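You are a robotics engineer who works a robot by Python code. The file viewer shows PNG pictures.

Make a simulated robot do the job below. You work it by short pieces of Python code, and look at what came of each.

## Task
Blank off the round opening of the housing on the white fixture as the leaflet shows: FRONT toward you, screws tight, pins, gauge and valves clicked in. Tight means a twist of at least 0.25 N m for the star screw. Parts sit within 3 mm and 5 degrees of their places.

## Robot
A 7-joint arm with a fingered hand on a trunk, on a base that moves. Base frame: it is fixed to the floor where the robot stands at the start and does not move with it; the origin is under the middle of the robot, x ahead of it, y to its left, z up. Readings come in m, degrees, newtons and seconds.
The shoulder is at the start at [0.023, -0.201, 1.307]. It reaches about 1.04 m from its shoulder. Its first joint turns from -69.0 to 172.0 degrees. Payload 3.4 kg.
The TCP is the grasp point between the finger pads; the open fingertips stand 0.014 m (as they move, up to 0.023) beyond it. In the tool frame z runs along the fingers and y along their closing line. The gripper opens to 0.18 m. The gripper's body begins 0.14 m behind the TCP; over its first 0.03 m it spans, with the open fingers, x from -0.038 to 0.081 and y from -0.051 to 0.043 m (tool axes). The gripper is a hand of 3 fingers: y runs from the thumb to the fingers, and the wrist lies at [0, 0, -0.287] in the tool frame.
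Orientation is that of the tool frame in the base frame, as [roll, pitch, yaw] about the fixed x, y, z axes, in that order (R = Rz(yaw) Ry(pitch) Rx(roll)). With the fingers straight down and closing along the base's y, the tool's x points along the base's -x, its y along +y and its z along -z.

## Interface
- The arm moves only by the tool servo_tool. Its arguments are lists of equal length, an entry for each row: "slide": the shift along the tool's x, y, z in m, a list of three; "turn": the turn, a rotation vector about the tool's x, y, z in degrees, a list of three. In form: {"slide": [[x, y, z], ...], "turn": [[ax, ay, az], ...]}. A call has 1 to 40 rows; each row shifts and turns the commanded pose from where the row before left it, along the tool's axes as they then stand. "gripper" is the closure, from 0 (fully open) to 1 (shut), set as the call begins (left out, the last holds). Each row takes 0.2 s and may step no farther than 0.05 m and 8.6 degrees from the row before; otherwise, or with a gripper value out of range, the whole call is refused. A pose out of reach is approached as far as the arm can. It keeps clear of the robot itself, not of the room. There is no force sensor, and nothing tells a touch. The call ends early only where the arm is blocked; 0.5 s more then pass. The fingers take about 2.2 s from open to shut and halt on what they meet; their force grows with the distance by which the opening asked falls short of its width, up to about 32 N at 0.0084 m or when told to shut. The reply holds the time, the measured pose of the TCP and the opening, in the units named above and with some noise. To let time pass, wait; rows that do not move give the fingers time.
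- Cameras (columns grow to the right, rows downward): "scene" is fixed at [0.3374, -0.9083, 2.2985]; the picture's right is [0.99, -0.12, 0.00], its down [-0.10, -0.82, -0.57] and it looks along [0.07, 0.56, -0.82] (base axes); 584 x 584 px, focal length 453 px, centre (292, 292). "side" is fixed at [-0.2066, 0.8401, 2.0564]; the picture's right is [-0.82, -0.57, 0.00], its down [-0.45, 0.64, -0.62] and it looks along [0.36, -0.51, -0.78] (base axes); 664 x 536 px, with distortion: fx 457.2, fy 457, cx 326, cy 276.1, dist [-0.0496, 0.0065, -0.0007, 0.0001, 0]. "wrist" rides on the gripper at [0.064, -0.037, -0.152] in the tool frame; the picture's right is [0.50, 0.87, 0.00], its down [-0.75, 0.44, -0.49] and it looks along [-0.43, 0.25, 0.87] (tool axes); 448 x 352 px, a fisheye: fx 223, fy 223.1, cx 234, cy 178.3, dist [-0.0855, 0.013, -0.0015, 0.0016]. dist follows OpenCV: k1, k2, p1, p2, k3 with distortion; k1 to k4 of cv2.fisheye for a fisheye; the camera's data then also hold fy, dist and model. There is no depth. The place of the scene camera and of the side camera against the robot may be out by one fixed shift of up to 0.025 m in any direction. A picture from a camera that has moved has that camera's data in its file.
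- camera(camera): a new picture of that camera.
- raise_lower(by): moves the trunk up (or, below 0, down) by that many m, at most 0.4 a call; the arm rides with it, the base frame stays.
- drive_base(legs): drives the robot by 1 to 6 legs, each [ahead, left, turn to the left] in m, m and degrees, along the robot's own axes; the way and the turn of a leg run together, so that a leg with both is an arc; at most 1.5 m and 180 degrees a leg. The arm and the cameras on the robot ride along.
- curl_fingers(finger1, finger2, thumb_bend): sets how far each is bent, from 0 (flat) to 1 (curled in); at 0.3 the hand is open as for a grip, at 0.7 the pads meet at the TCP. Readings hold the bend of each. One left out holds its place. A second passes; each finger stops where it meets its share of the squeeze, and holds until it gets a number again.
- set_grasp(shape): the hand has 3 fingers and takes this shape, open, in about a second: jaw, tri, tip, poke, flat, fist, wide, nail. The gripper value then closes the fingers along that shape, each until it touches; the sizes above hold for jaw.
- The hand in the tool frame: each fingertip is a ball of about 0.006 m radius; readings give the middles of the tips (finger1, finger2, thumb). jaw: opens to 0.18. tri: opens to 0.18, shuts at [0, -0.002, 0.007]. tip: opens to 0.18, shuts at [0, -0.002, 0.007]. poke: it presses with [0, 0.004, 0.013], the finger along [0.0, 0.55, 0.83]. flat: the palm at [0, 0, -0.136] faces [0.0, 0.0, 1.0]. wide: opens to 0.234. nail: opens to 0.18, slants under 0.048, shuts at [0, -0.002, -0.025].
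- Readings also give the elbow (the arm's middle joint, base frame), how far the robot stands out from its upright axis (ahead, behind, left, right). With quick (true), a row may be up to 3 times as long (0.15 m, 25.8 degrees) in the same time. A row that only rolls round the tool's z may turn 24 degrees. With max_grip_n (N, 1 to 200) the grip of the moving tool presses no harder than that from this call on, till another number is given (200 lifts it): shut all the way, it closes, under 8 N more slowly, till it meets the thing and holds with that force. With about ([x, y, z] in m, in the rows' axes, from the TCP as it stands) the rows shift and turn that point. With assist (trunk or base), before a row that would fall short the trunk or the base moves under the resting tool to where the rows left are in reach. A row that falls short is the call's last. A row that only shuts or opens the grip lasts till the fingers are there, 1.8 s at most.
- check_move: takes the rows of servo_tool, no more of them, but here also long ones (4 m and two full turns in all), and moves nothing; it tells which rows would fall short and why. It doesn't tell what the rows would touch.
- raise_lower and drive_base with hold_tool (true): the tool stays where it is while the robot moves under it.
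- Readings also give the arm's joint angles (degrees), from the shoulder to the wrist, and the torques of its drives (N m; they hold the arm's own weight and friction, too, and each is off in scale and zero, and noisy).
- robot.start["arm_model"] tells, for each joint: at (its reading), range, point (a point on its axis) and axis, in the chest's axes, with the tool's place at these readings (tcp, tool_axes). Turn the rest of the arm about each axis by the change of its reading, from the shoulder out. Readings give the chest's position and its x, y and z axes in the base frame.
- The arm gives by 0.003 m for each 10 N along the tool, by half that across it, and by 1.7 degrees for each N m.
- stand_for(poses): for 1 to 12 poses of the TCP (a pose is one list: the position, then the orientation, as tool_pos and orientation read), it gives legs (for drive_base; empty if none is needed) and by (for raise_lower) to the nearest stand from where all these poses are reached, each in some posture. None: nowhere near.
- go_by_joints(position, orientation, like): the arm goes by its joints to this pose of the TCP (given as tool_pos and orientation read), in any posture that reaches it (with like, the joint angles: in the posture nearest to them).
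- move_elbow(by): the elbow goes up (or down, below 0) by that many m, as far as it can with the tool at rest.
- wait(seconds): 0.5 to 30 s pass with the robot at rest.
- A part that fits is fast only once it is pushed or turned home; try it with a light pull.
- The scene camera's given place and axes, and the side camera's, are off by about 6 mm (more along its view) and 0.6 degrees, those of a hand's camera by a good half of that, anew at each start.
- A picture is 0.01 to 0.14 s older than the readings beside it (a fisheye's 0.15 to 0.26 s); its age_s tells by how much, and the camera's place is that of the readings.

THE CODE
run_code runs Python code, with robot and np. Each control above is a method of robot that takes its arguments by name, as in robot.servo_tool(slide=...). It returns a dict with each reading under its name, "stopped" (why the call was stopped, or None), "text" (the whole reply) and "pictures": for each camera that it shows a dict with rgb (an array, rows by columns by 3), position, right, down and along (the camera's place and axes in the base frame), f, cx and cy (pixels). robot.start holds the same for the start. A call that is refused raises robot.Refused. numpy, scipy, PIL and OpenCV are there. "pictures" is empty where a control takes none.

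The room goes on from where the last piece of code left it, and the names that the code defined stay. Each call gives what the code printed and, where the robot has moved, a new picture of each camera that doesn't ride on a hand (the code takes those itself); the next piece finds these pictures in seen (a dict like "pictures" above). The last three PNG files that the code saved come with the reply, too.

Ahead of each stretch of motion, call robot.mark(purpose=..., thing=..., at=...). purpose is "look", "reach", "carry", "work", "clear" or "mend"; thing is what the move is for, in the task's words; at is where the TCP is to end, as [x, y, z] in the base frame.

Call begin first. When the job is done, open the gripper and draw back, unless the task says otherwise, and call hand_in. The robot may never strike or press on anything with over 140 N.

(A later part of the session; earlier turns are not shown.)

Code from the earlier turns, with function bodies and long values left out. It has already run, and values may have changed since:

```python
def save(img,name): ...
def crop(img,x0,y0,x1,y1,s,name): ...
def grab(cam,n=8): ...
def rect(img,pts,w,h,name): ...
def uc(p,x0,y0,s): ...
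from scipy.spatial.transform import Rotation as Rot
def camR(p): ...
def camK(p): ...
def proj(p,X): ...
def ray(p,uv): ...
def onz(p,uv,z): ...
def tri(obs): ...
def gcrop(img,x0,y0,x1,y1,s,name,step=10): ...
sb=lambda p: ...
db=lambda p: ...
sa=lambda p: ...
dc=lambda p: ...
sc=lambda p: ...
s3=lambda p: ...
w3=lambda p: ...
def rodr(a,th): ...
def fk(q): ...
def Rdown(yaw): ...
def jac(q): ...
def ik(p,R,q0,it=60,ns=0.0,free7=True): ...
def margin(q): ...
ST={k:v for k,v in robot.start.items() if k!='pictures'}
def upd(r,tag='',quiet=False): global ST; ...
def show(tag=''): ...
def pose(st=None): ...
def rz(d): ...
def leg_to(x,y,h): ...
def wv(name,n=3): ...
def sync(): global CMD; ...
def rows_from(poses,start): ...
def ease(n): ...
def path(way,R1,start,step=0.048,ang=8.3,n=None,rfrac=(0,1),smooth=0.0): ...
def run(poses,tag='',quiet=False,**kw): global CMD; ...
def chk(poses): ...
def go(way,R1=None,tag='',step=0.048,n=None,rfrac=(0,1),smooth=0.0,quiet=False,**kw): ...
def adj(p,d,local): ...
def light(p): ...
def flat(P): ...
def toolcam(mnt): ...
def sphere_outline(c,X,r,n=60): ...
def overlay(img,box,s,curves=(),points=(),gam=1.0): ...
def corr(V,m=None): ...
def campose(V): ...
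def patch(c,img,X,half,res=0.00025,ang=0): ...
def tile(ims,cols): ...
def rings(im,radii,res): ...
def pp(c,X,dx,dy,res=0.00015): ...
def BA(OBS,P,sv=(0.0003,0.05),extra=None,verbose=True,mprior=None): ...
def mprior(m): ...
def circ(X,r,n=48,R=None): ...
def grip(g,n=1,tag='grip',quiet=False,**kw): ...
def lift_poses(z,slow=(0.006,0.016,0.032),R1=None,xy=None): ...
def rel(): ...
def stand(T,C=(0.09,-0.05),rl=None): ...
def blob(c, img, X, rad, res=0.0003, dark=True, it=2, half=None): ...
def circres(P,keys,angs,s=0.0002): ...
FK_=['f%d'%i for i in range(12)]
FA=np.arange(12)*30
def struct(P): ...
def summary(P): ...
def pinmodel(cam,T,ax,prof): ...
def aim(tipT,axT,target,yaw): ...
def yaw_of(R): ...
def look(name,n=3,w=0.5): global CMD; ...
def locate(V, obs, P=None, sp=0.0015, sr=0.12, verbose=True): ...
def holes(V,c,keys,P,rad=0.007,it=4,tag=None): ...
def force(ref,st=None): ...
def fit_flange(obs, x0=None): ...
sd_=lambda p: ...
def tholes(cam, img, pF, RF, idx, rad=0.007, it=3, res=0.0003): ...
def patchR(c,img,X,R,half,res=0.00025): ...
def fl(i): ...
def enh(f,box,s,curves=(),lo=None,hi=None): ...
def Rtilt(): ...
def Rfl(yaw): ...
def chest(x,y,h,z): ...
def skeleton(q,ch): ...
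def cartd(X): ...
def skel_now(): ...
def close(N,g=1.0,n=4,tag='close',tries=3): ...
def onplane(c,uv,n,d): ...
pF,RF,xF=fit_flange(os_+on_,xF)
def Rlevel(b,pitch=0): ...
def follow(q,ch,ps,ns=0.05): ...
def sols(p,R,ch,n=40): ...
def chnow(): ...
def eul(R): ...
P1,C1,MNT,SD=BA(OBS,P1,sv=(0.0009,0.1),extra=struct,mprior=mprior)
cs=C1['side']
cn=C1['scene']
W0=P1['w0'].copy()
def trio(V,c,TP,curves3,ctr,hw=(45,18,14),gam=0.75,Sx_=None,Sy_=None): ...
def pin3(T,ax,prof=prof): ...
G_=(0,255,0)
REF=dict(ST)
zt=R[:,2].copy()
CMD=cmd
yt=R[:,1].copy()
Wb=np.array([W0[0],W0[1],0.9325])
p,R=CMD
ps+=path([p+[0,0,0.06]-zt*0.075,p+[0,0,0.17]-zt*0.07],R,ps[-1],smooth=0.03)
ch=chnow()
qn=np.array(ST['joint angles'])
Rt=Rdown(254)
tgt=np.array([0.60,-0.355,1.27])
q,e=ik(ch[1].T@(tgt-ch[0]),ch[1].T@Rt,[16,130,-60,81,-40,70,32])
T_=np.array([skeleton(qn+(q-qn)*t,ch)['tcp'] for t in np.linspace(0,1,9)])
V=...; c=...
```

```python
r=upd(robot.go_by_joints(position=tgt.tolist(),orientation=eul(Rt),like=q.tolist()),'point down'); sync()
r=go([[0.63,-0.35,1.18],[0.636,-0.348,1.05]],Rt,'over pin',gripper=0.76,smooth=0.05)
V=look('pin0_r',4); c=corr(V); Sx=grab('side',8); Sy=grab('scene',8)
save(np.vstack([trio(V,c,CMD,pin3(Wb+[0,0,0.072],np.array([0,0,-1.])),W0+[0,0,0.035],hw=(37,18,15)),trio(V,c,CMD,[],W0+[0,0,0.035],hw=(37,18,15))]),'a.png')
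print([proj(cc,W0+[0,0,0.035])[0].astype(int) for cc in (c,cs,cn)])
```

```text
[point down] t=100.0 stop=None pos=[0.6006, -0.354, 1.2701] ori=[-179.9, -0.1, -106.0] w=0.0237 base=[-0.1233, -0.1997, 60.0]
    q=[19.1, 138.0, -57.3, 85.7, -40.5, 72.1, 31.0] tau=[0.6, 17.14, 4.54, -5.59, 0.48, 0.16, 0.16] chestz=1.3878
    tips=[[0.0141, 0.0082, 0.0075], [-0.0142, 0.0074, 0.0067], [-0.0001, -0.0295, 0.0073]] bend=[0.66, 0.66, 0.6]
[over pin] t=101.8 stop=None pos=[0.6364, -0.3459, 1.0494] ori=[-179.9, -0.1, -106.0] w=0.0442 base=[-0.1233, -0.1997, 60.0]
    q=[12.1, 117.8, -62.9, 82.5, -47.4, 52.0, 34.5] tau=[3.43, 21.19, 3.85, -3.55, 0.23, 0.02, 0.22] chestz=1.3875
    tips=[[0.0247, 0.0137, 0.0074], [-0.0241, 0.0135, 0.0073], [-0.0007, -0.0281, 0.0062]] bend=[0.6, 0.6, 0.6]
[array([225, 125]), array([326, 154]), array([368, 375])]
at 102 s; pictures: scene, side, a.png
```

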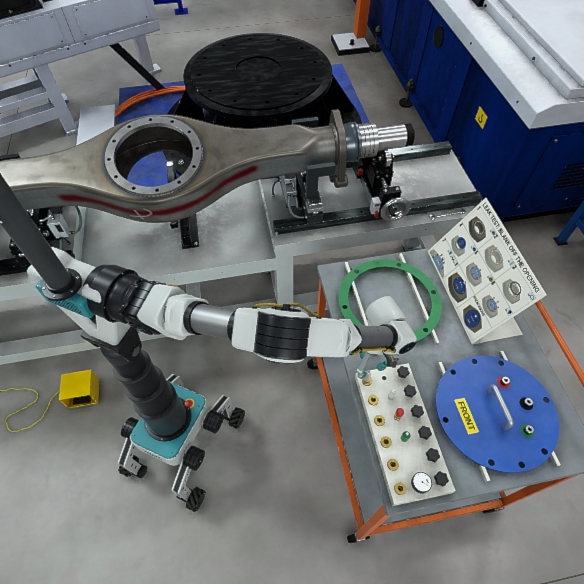

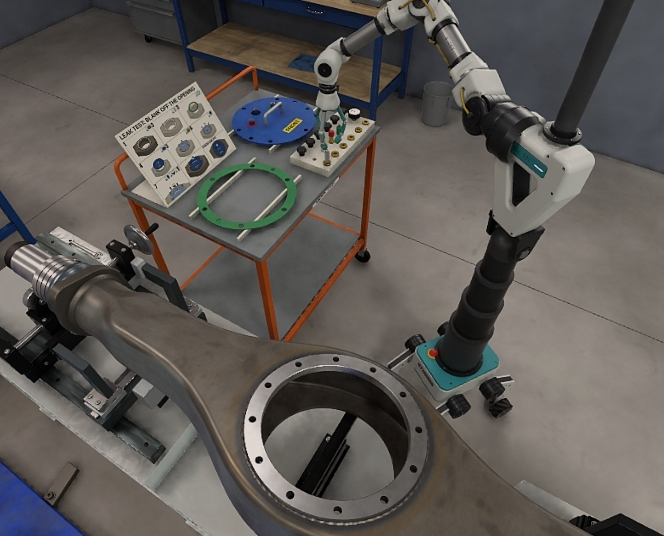

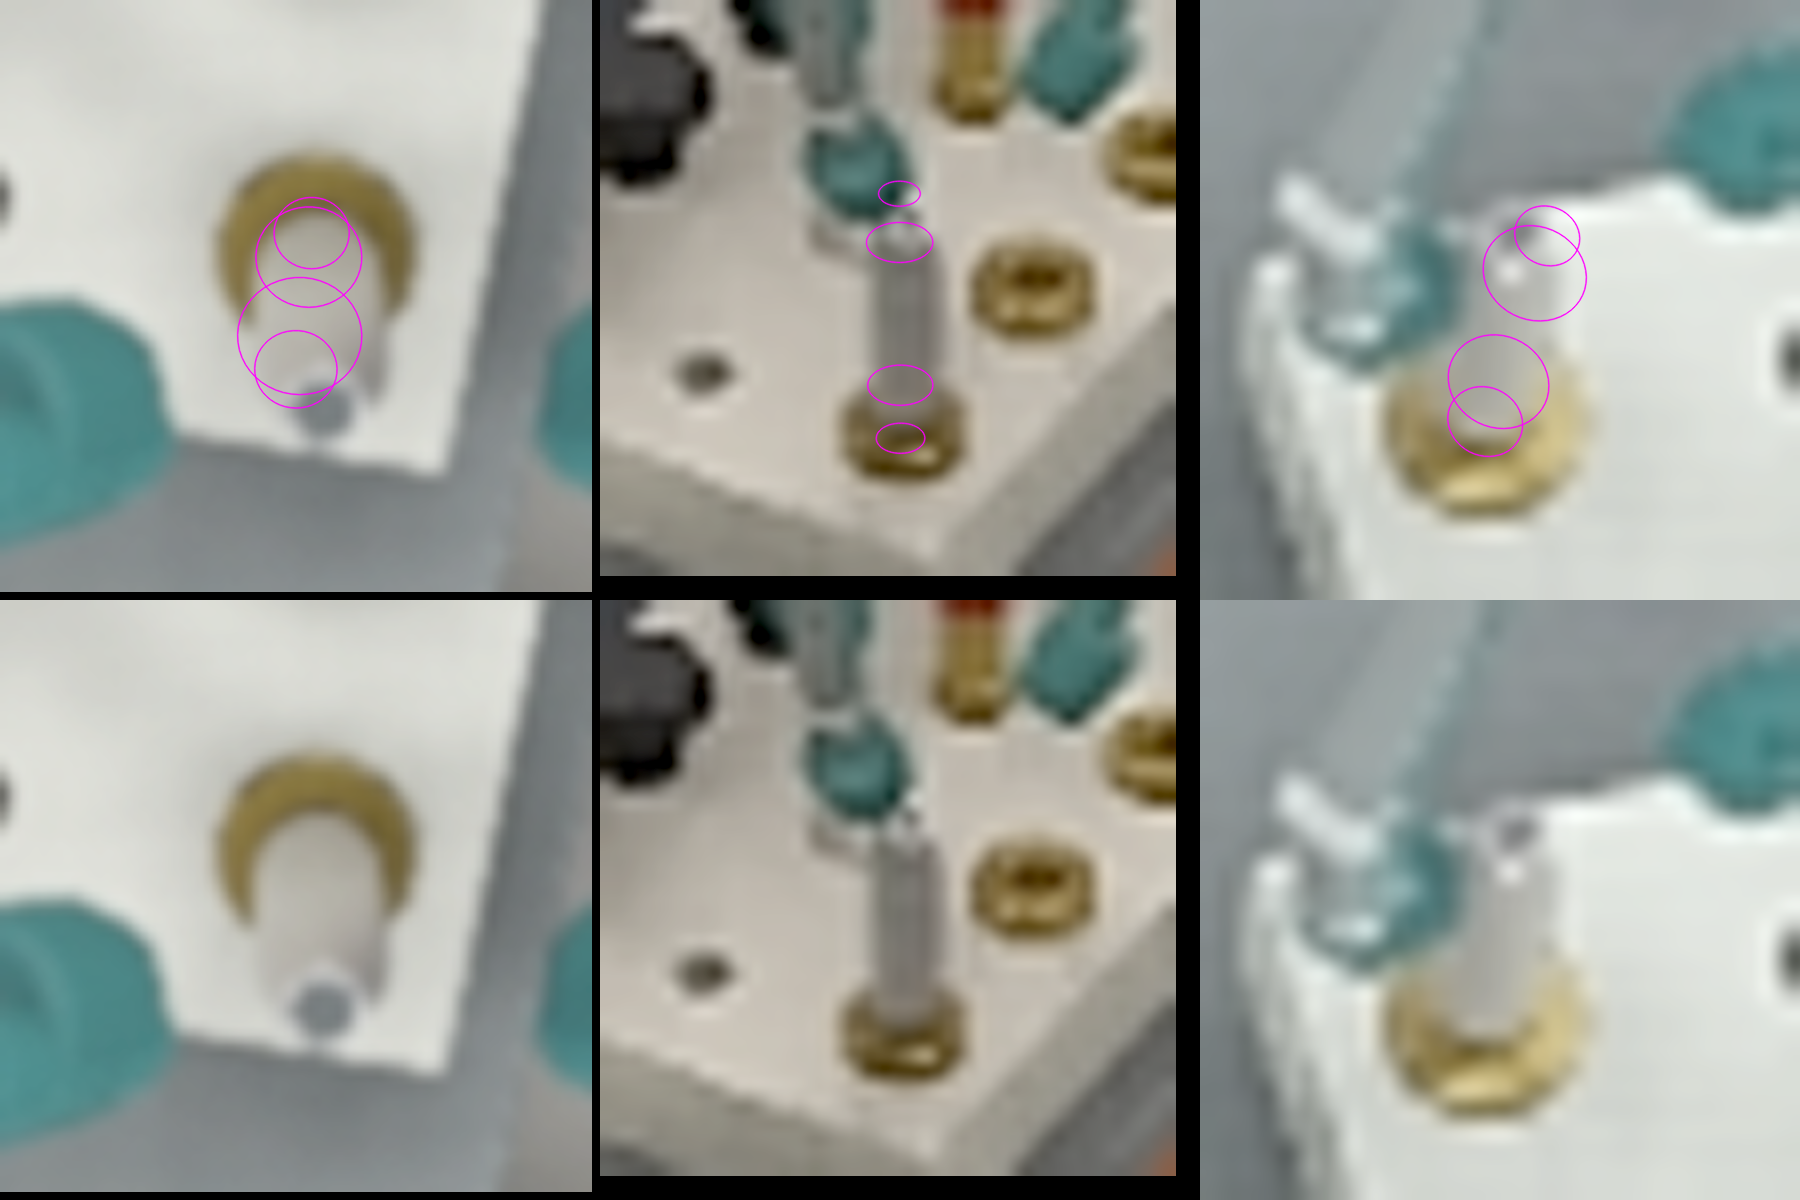

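```python
Wc=onz(c,[uc((317,250),188,88,8)],0.9365)[0]; Tp=onz(c,[uc((323,410),188,88,8)],1.004)[0]; print('washer',Wc,'top',Tp,'tool',CMD[0])
lean=(Tp-Wc)[:2]; foot=Wc[:2]-lean/np.linalg.norm(lean)*0.0008
G=np.r_[foot,0.9815]
r=go([G+[-0.001,0.001,0.03],G],Rt,'down',step=0.025,quiet=True)
r=close(10,n=3)
V=wv('pin0_g2',3); tc=toolcam(MNT)
save(overlay(V['rgb'],(190,120,280,205),9,[sphere_outline(tc,np.array(t),0.006) for t in V['st']['fingertips']],[proj(tc,[0,0,z])[0] for z in (-0.023,0.049)],gam=0.8),'a.png')
```

```text
washer [ 0.6431 -0.3495  0.9365] top [ 0.64   -0.3466  1.004 ] tool [ 0.6358 -0.3451  1.0494]
[close] t=105.7 stop=None pos=[0.6441, -0.3531, 0.9826] ori=[179.8, -0.1, -105.9] w=0.0163 base=[-0.1233, -0.1997, 60.0]
    q=[9.9, 110.5, -64.0, 77.9, -48.7, 48.1, 33.6] tau=[3.79, 21.82, 4.4, -3.75, 0.29, 0.09, 0.19] chestz=1.3874
    tips=[[0.0108, 0.0066, 0.0068], [-0.0119, 0.0076, 0.0069], [-0.0003, -0.0139, 0.0067]] bend=[0.67, 0.67, 0.66]
at 106 s; pictures: scene, side, a.png
```

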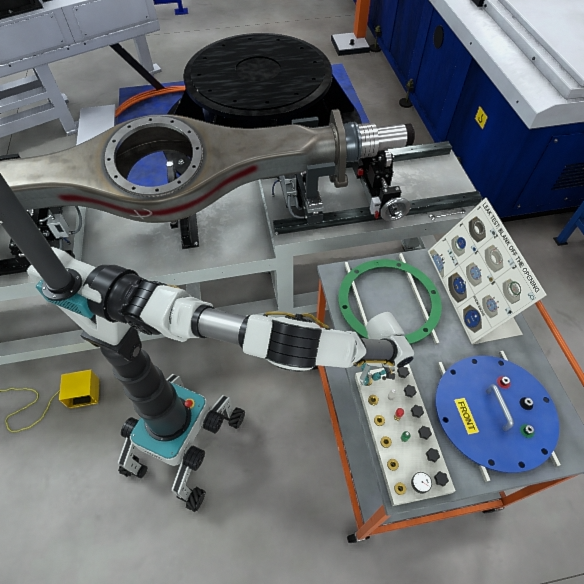

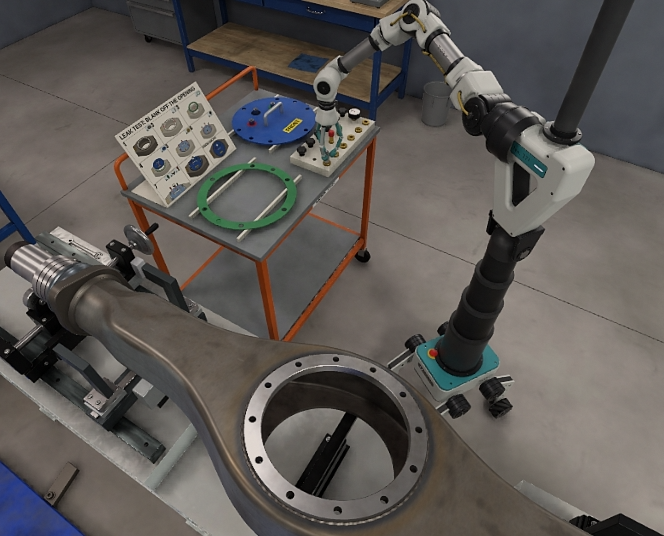

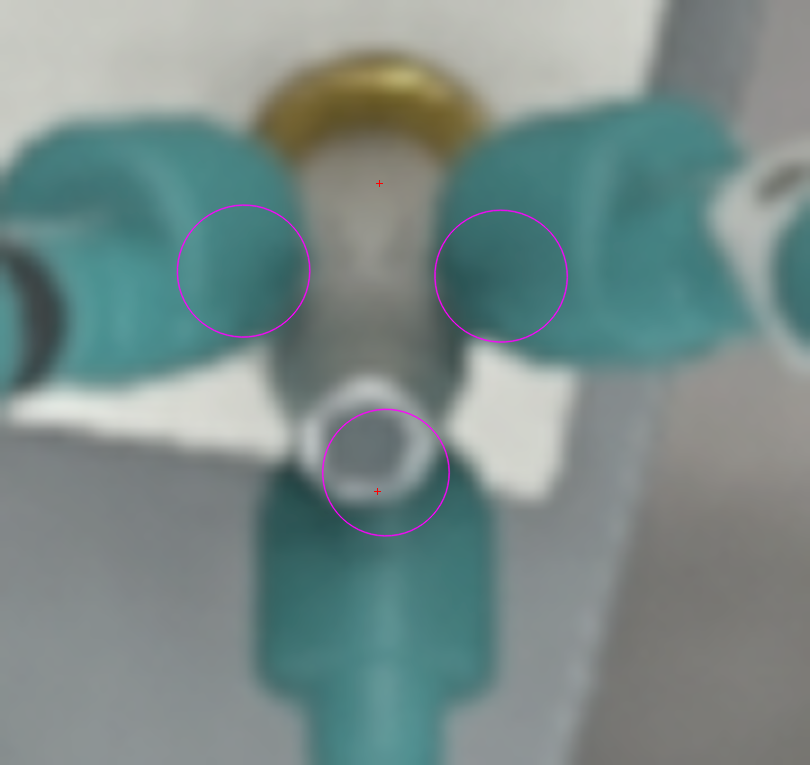

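```python
FC=np.mean([P1[k] for k in FK_],0); s_=circres(P1,FK_,FA)[1]; FANG=float(np.degrees(np.angle(s_[1]))); FR=float(abs(s_[1]))
FL=np.array([[FR*np.cos(np.radians(a)),FR*np.sin(np.radians(a)),0] for a in FA])
def meas_flange(n=5,idxs=(0,1,3,6,7,8,9,10,11),idxn=range(12)):
    global pF,RF,xF,Sx,Sy
    Sx=grab('side',n); Sy=grab('scene',n)
    o=[]
    for cam,S_,ii in((cs,Sx,idxs),(cn,Sy,idxn)):
        oo=tholes(cam,S_['f32'],pF,RF,ii); o+=[x for x in oo if np.all(np.isfinite(x[2])) and np.linalg.norm(proj(cam,fl(x[1]))[0]-x[2])<1.5]
    pF,RF,xF=fit_flange(o,xF); print(len(o),'holes; f0',fl(0)); return o
pF=FC+xF[:3]; RF=rz(FANG)@Rot.from_rotvec(xF[3:]).as_matrix()
o=meas_flange()
robot.mark(purpose='carry',thing='first guide pin',at=fl(0).tolist())
def base_pt(rl,z):
    x,y,h=ST['robot x, y, heading']; return np.r_[np.array([x,y])+(rz(h)@np.r_[rl,0])[:2],z]
p,R=CMD
ps=[(p+[0,0,d],R) for d in (0.005,0.012,0.024)]
ps+=path([p+[0,0,0.12],base_pt((0.38,-0.62),1.30)],R,ps[-1],smooth=0.08)
r=run(ps,'lift')
print(stand(fl(0),C=(0.06,-0.12)))
V=wv('tmp',2); save(overlay(V['rgb'],(190,110,280,205),8,gam=0.8),'a.png')
```

```text
flange shift(local) [  0.1 -17.9  -2.3] rot [12.51 -0.07 -0.01] rms 0.27
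21 holes; f0 [0.142  0.5819 1.1615]
[lift] t=109.3 stop=None pos=[0.6056, -0.182, 1.3001] ori=[179.9, -0.1, -105.9] w=0.0168 base=[-0.1232, -0.1997, 60.0]
    q=[0.3, 135.5, -30.2, 80.8, -38.9, 76.6, 47.3] tau=[8.47, 16.95, 4.48, -5.38, 0.42, 0.12, 0.19] chestz=1.3873
    tips=[[0.0106, 0.0059, 0.0071], [-0.0127, 0.0059, 0.0074], [0.0004, -0.0133, 0.0055]] bend=[0.68, 0.67, 0.66]
(np.float64(0.057410424132897556), np.float64(-0.14217963807323342), np.float64(141.94936129354915))
at 109 s; pictures: scene, side, a.png
```

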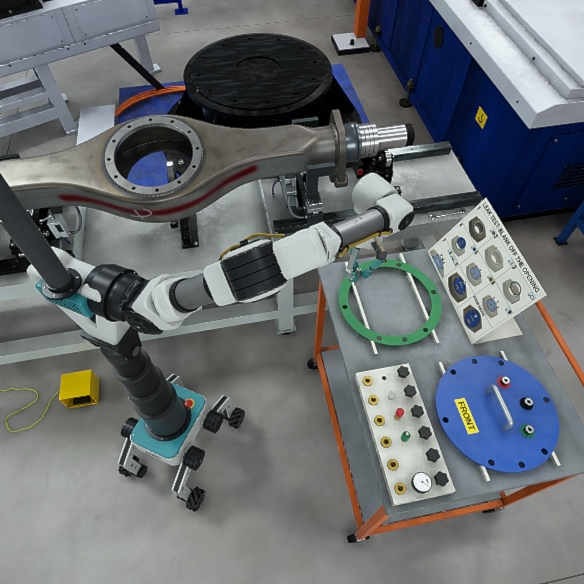

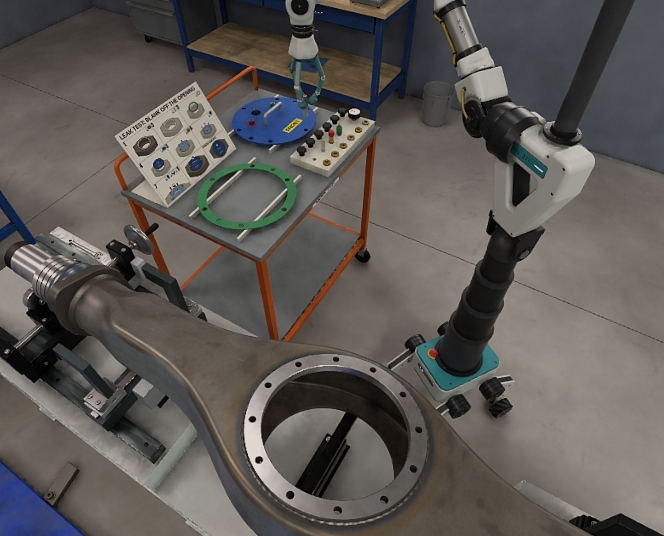

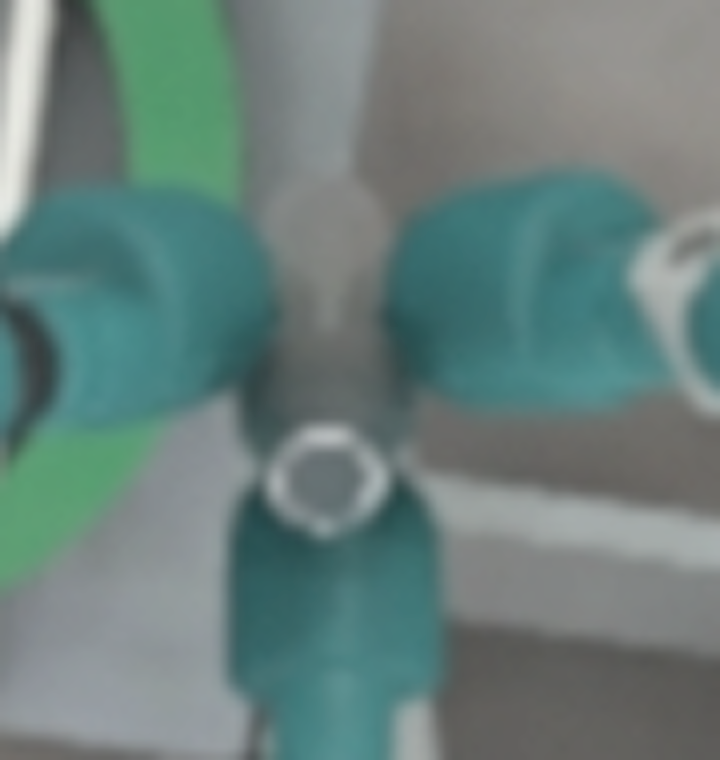

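```python
r=upd(robot.drive_base(legs=[leg_to(*stand(fl(0),C=(0.06,-0.12)))]),'drive')
V=look('f0_d',4,w=0); c=corr(V); Sx=grab('side',10); Sy=grab('scene',10)
o=tholes(c,V['f32'],pF,RF,range(12)); o=[x for x in o if np.all(np.isfinite(x[2]))]
print([(i,np.round(proj(c,fl(i))[0]-u,1).tolist()) for _,i,u,s in o])
save(overlay(V['rgb'],(0,0,448,352),2,[proj(c,circ(fl(i),0.007,R=RF)) for i in range(12)]),'b.png')
topT=np.array([0.0012,-0.002,-0.022]); footT=np.array([-0.0005,0,0.049])
def pinview(V,c,TP,topT,footT,extra=[],hw=(37,18,15),gam=0.75):
    T=TP[0]+TP[1]@topT; ax=TP[1]@(footT-topT); ax/=np.linalg.norm(ax); ctr=T+ax*0.04
    print('origins',[proj(cc,ctr)[0].astype(int)-h for cc,h in zip((c,cs,cn),hw)],[int(600/(2*h)) for h in hw])
    return np.vstack([trio(V,c,TP,pin3(T,ax)+extra,ctr,hw=hw,gam=gam),trio(V,c,TP,[],ctr,hw=hw,gam=gam)])
save(pinview(V,c,CMD,topT,footT),'a.png')
```

```text
[drive] t=113.1 stop=None pos=[0.1339, 0.5795, 1.302] ori=[179.9, -0.2, -23.3] w=0.0161 base=[0.058, -0.1405, 142.6]
    q=[0.4, 135.7, -30.2, 81.0, -38.9, 76.6, 47.5] tau=[8.31, 16.94, 4.46, -6.07, 0.45, 0.06, 0.16] chestz=1.3886
    tips=[[0.01, 0.0051, 0.0061], [-0.0112, 0.0055, 0.0075], [0.0001, -0.0138, 0.0056]] bend=[0.68, 0.67, 0.66]
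[(0, [2.6, -3.3]), (1, [2.0, -3.9]), (2, [-3.8, 0.6]), (3, [-7.8, -1.7]), (4, [-0.2, -2.4]), (5, [0.0, -2.0]), (6, [-7.0, 3.4]), (7, [0.2, -1.6]), (8, [0.8, -1.7]), (9, [-0.6, -1.0]), (10, [5.4, 0.6]), (11, [2.2, -2.3])]
origins [array([193, 114]), array([245, 340]), array([174, 105])] [8, 16, 20]
at 113 s; pictures: scene, side, b.png, a.png
```

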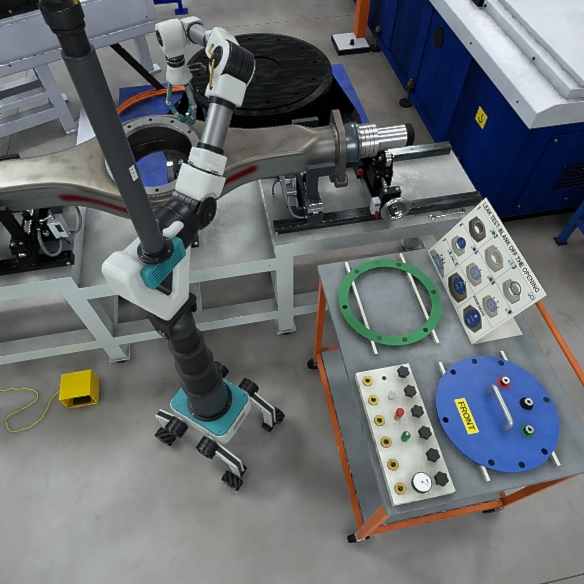

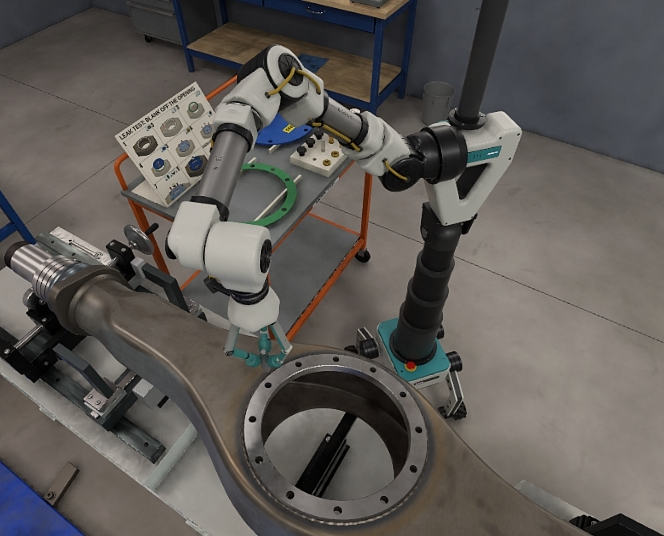

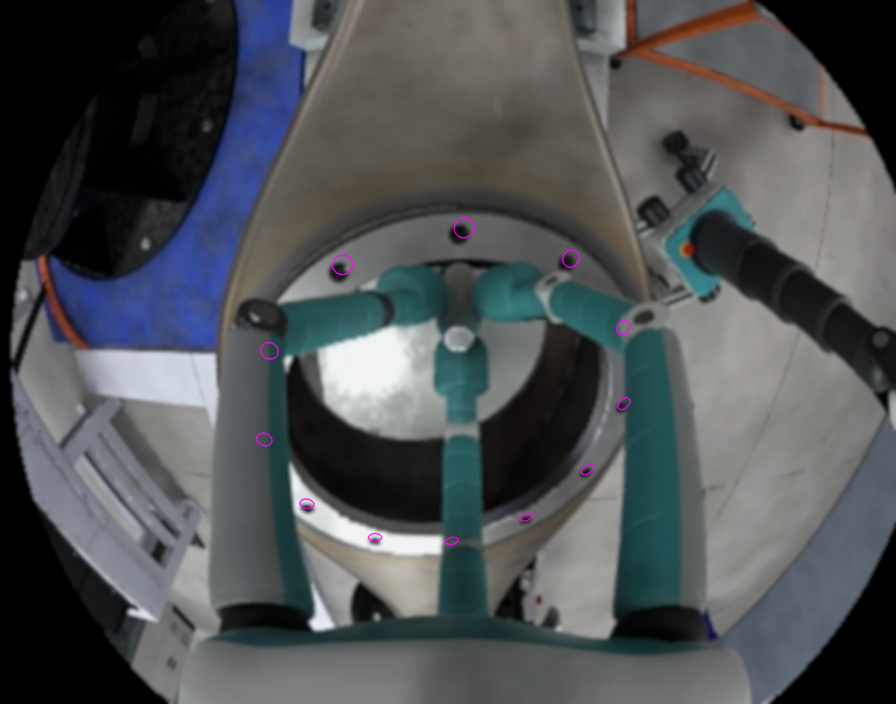

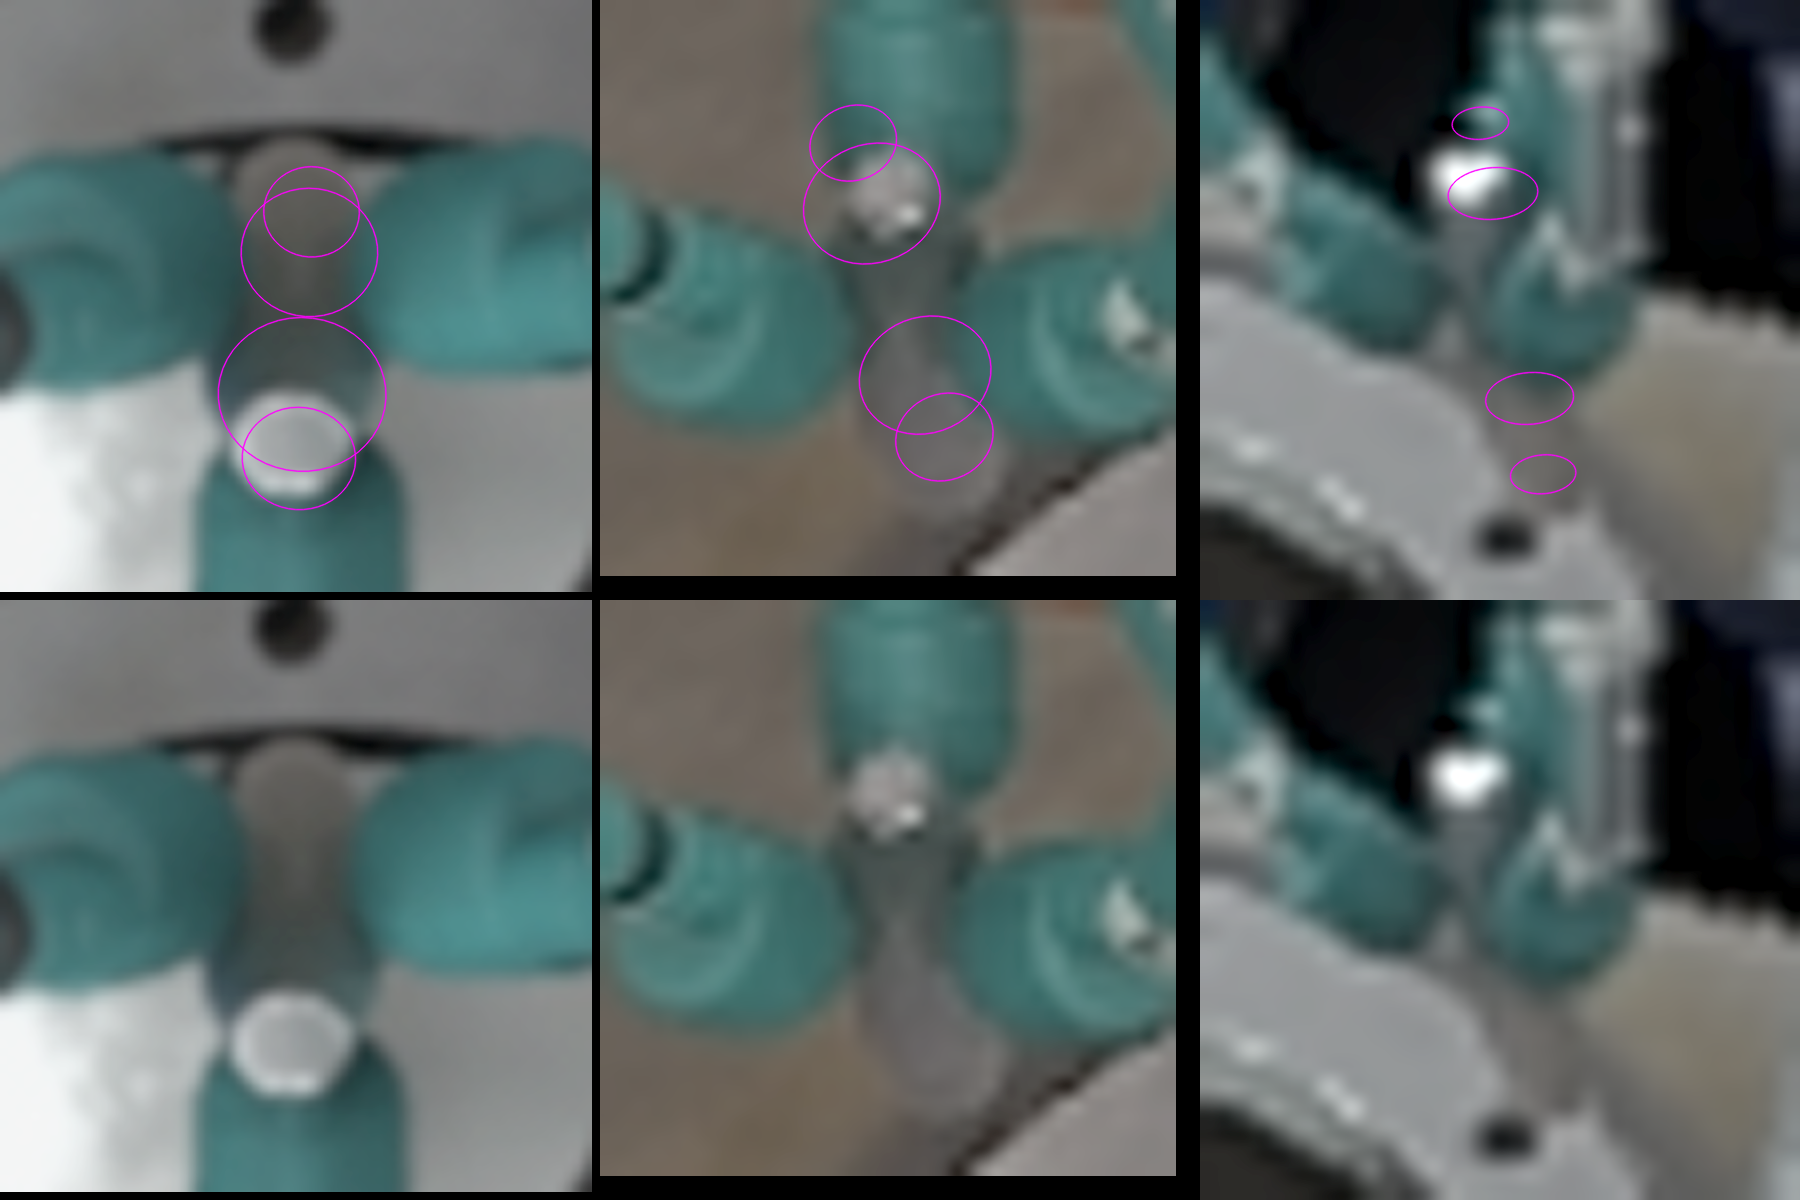

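```python
V=look('f0_d',4); c=corr(V); show(); print(CMD[0]); Sx=grab('side',10); Sy=grab('scene',10)
def locF(V,idx,it=2,**kw):
    c=corr(V)
    for k in range(it):
        o=tholes(c,V['f32'],pF,RF,idx); o=[x for x in o if np.all(np.isfinite(x[2]))]
        c,TP=locate(V,[(fl(i),u,s) for _,i,u,s in o],verbose=(k==it-1),**kw)
    return c,TP
c,TP=locF(V,[0,1,4,5,7,8,9,11],sp=0.002,sr=0.2)
save(pinview(V,c,TP,topT,footT),'a.png')
```

```text
[] t=113.6 stop=None pos=[0.1327, 0.5795, 1.3011] ori=[179.9, -0.1, -23.3] w=0.0161 base=[0.0579, -0.1406, 142.6]
    q=[0.3, 135.5, -30.2, 80.8, -38.9, 76.6, 47.4] tau=[7.58, 16.8, 4.56, -6.24, 0.55, 0.18, 0.16] chestz=1.3869
    tips=[[0.01, 0.0051, 0.0061], [-0.0112, 0.0055, 0.0075], [0.0001, -0.0138, 0.0056]] bend=[0.68, 0.67, 0.66]
[0.135  0.5804 1.3008]
locate: d [-0.76 -1.54 -1.06] [-0.02 -0.03  0.  ] sd [0.4  0.49 0.86] err [0.21 0.28 0.94 0.17 0.18 0.09 2.62 0.18] -> tool [0.1343 0.5789 1.2997] [179.96  -0.   -23.31]
origins [array([193, 114]), array([246, 340]), array([174, 106])] [8, 16, 20]
at 114 s; pictures: scene, side, a.png
```

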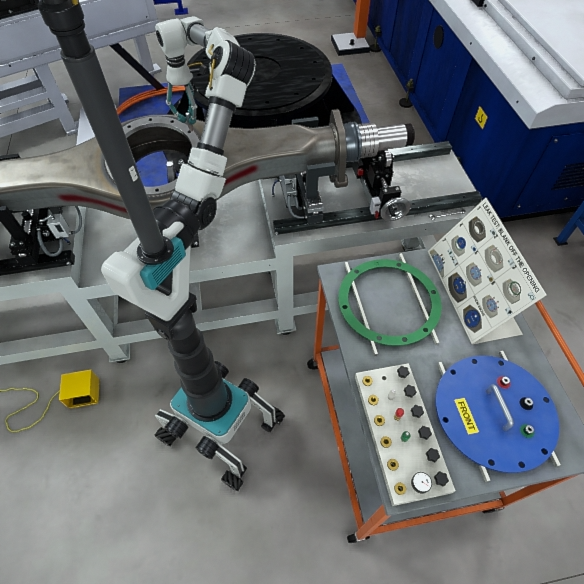

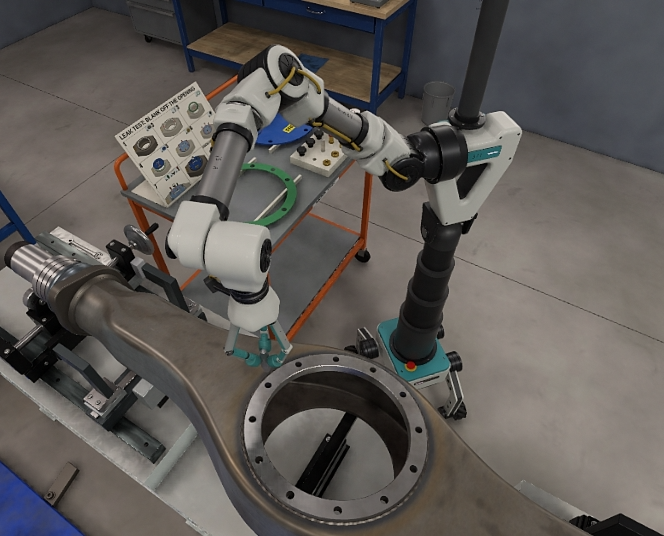

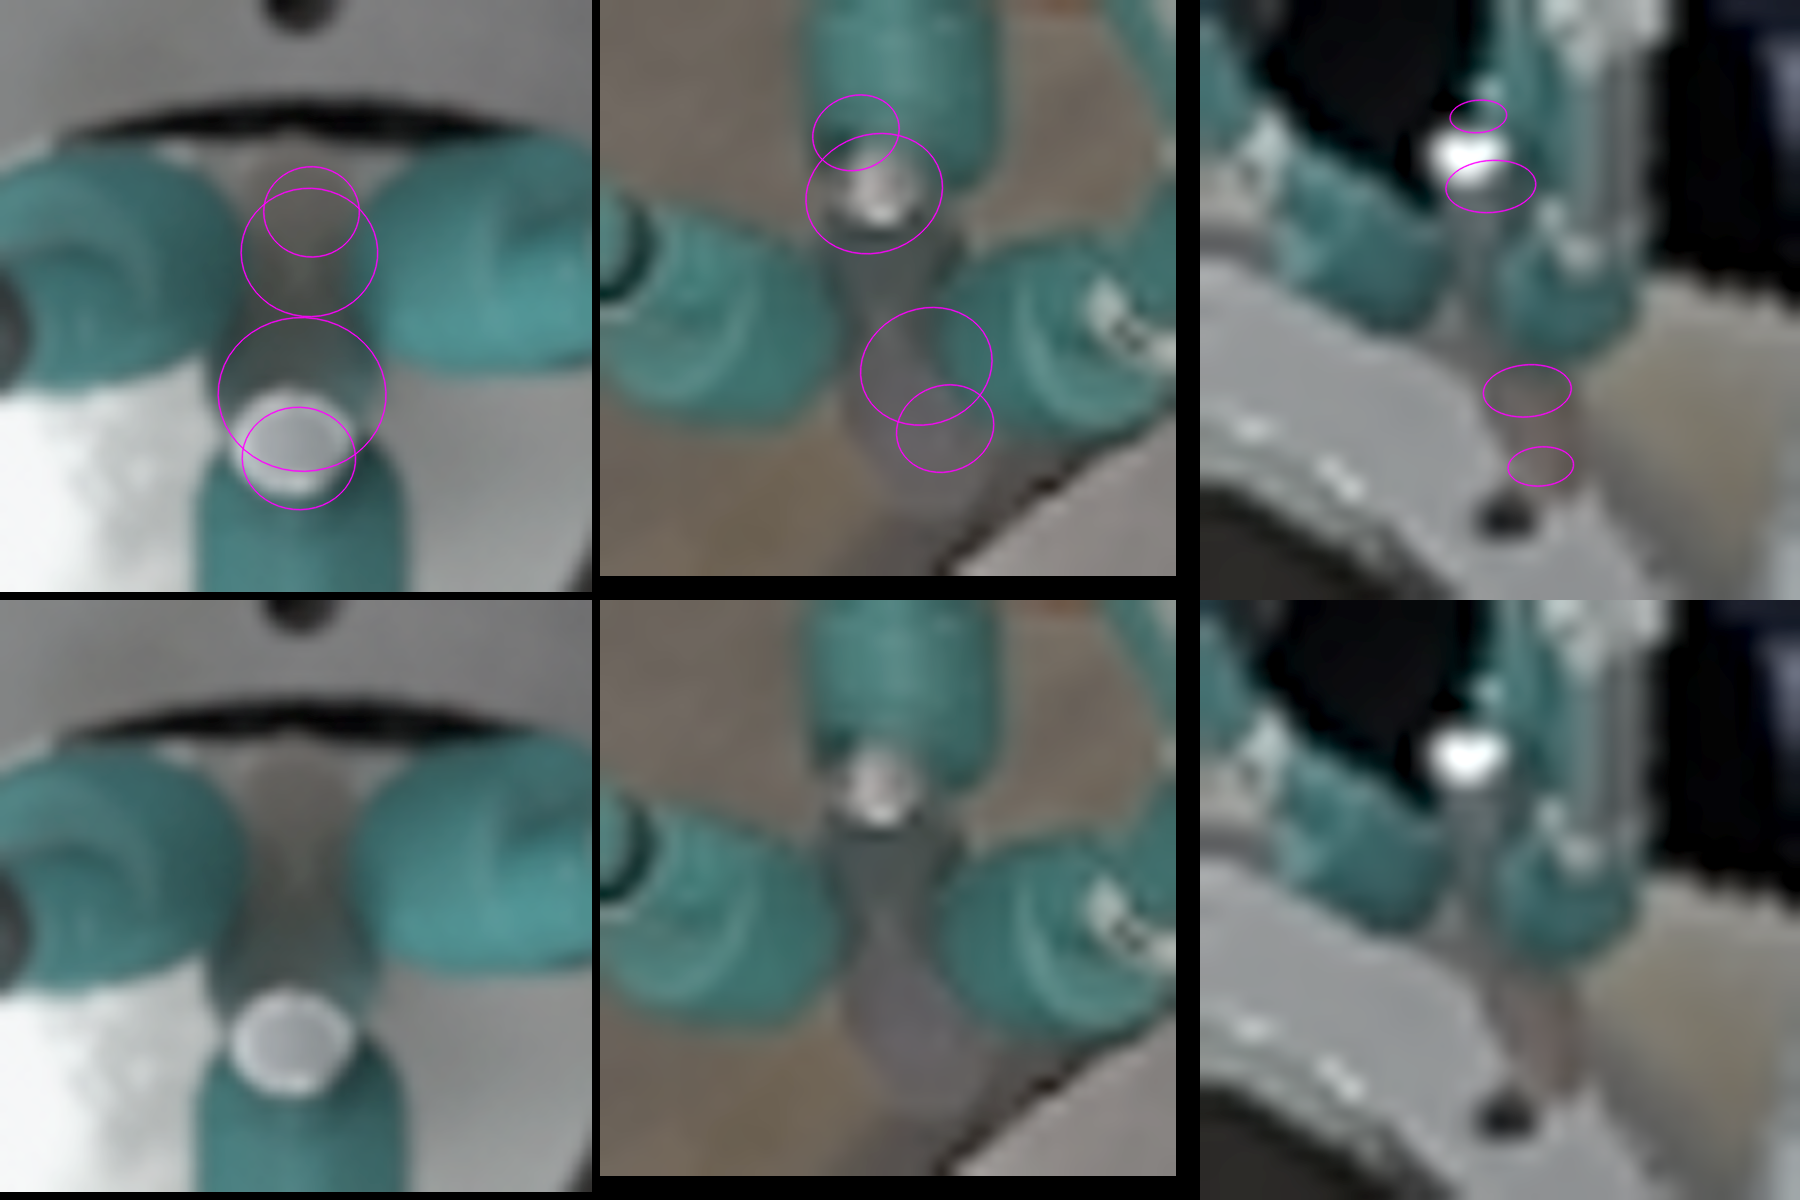

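```python
T,e=tri([(c,(228.9,168.6)),(cs,(262.8,351.3)),(cn,(186.9,113.4))]); print('top',TP[1].T@(T-TP[0]),e)
B,e=tri([(c,(229.8,136.6)),(cs,(266.4,369.1)),(cn,(191.3,129.8))]); print('foot',TP[1].T@(B-TP[0]),e,np.linalg.norm(T-B))
T2,e=tri([(cs,(262.8,351.3)),(cn,(186.9,113.4))]); print('top fixed only',TP[1].T@(T2-TP[0]),e)
tips=[TP[0]+TP[1]@np.array(t) for t in ST['fingertips']]
out=[]
for cam,img,h in((c,V['rgb'],37),(cs,Sx['rgb'],25),(cn,Sy['rgb'],20)):
    u=proj(cam,TP[0])[0].astype(int); out.append(overlay(img,(u[0]-h,u[1]-h,u[0]+h,u[1]+h),int(300/h),[sphere_outline(cam,t,0.006) for t in tips],gam=0.75))
save(tile(out,3),'a.png')
```

```text
top [-0.0019 -0.0015 -0.0133] [0.0004 0.0004 0.0005]
foot [-0.0007 -0.0028  0.057 ] [0.0008 0.0009 0.0008] 0.07026522277643897
top fixed only [-0.0021 -0.0017 -0.0134] [0.0004 0.0004]
at 114 s; pictures: a.png
```

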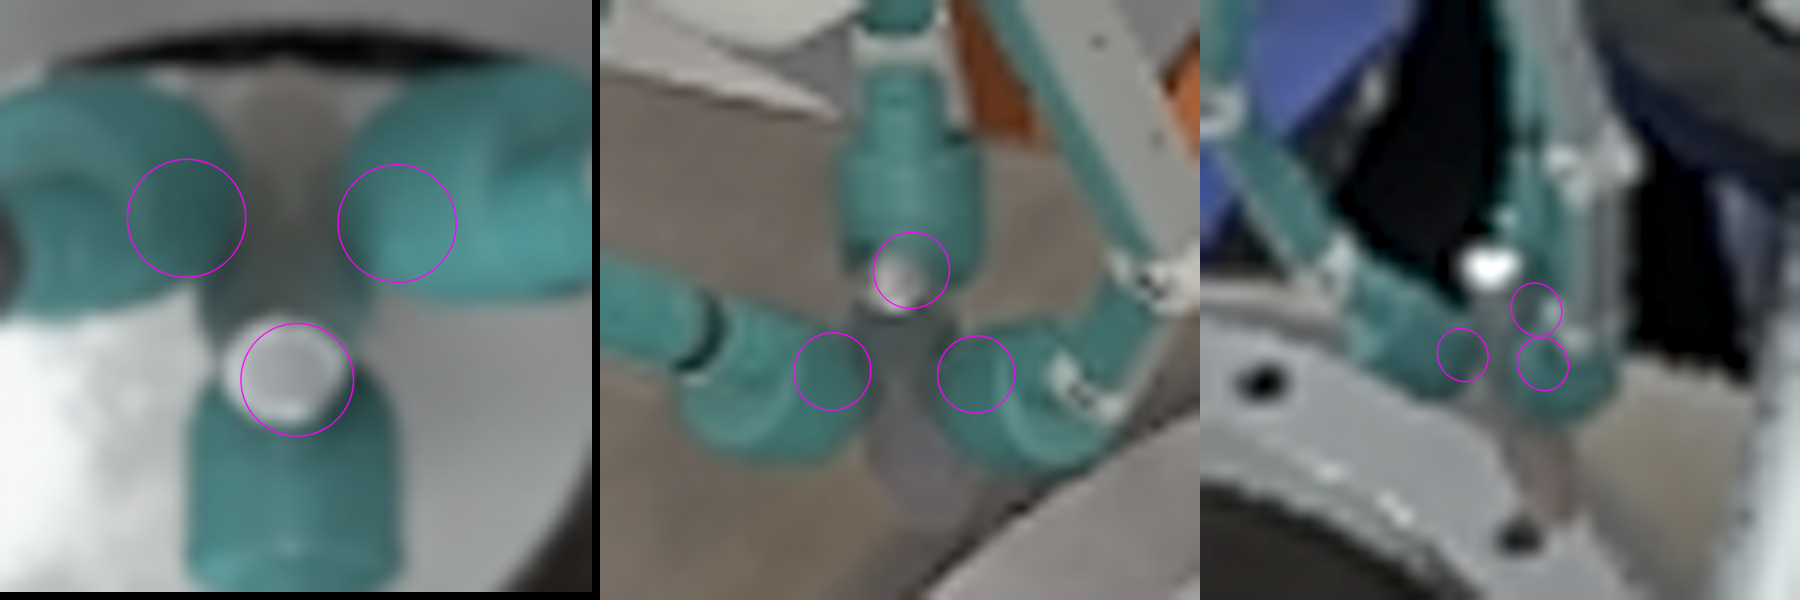

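```python
topT=np.array([-0.0019,-0.0015,-0.0133]); footT=np.array([-0.0007,-0.0026,0.0578])
def aimF(tipT,axT,target,yaw):
    Rf=Rot.align_vectors([[0,0,1]],[np.array(axT)/np.linalg.norm(axT)])[0].as_matrix()
    R=Rfl(yaw)@Rf; return np.array(target)-R@np.array(tipT),R
nF=RF[:,2]; CMD=TP
p,R=aimF(footT,footT-topT,fl(0)+nF*0.010,-18)
ps=path([p+nF*0.03,p],R,CMD,step=0.02,smooth=0.02,rfrac=(0,0.75)); print(len(ps),chk(ps))
r=run(ps,'over f0'); V=look('f0_e',4); Sx=grab('side',10); Sy=grab('scene',10)
c,TP=locF(V,[1,4,5,7,8,11],sp=0.002,sr=0.2)
print('foot-hole (flange axes)',RF.T@(TP[0]+TP[1]@footT-fl(0)),'axis',RF.T@TP[1]@(footT-topT)/0.0711)
save(overlay(V['rgb'],(0,0,448,352),2,[proj(c,circ(fl(i),0.007,R=RF)) for i in range(12)]),'b.png')
save(pinview(V,c,TP,topT,footT,[(circ(fl(0),0.007,R=RF),G_)]),'a.png')
```

```text
5 every row is in reach
fingertips at the last pose, as now bent (base frame): [[0.15, 0.56, 1.22], [0.129, 0.566, 1.222], [0.147, 0.58, 1.226]]
[over f0] t=116.1 stop=None pos=[0.142, 0.5653, 1.228] ori=[-169.3, 5.5, -17.4] w=0.0161 base=[0.0579, -0.1406, 142.6]
    q=[13.0, 132.9, -38.5, 99.8, -55.4, 56.9, 54.9] tau=[4.6, 16.11, 5.87, -4.92, 0.39, -0.11, 0.25] chestz=1.3892
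    tips=[[0.01, 0.0051, 0.0061], [-0.0106, 0.0059, 0.0067], [0.0001, -0.0138, 0.0056]] bend=[0.68, 0.67, 0.66]
locate: d [-1.67  2.29 -3.3 ] [-0.16 -0.07  0.13] sd [0.64 0.83 1.13] err [ 0.24  9.38  0.54  0.36  0.79 14.25] -> tool [0.1414 0.5674 1.2252] [-169.48    5.38  -17.27]
foot-hole (flange axes) [-0.0023  0.0015  0.0074] axis [ 0.001  -0.0052 -1.0002]
origins [array([191, 111]), array([250, 356]), array([179, 125])] [8, 16, 20]
at 117 s; pictures: scene, side, b.png, a.png
```

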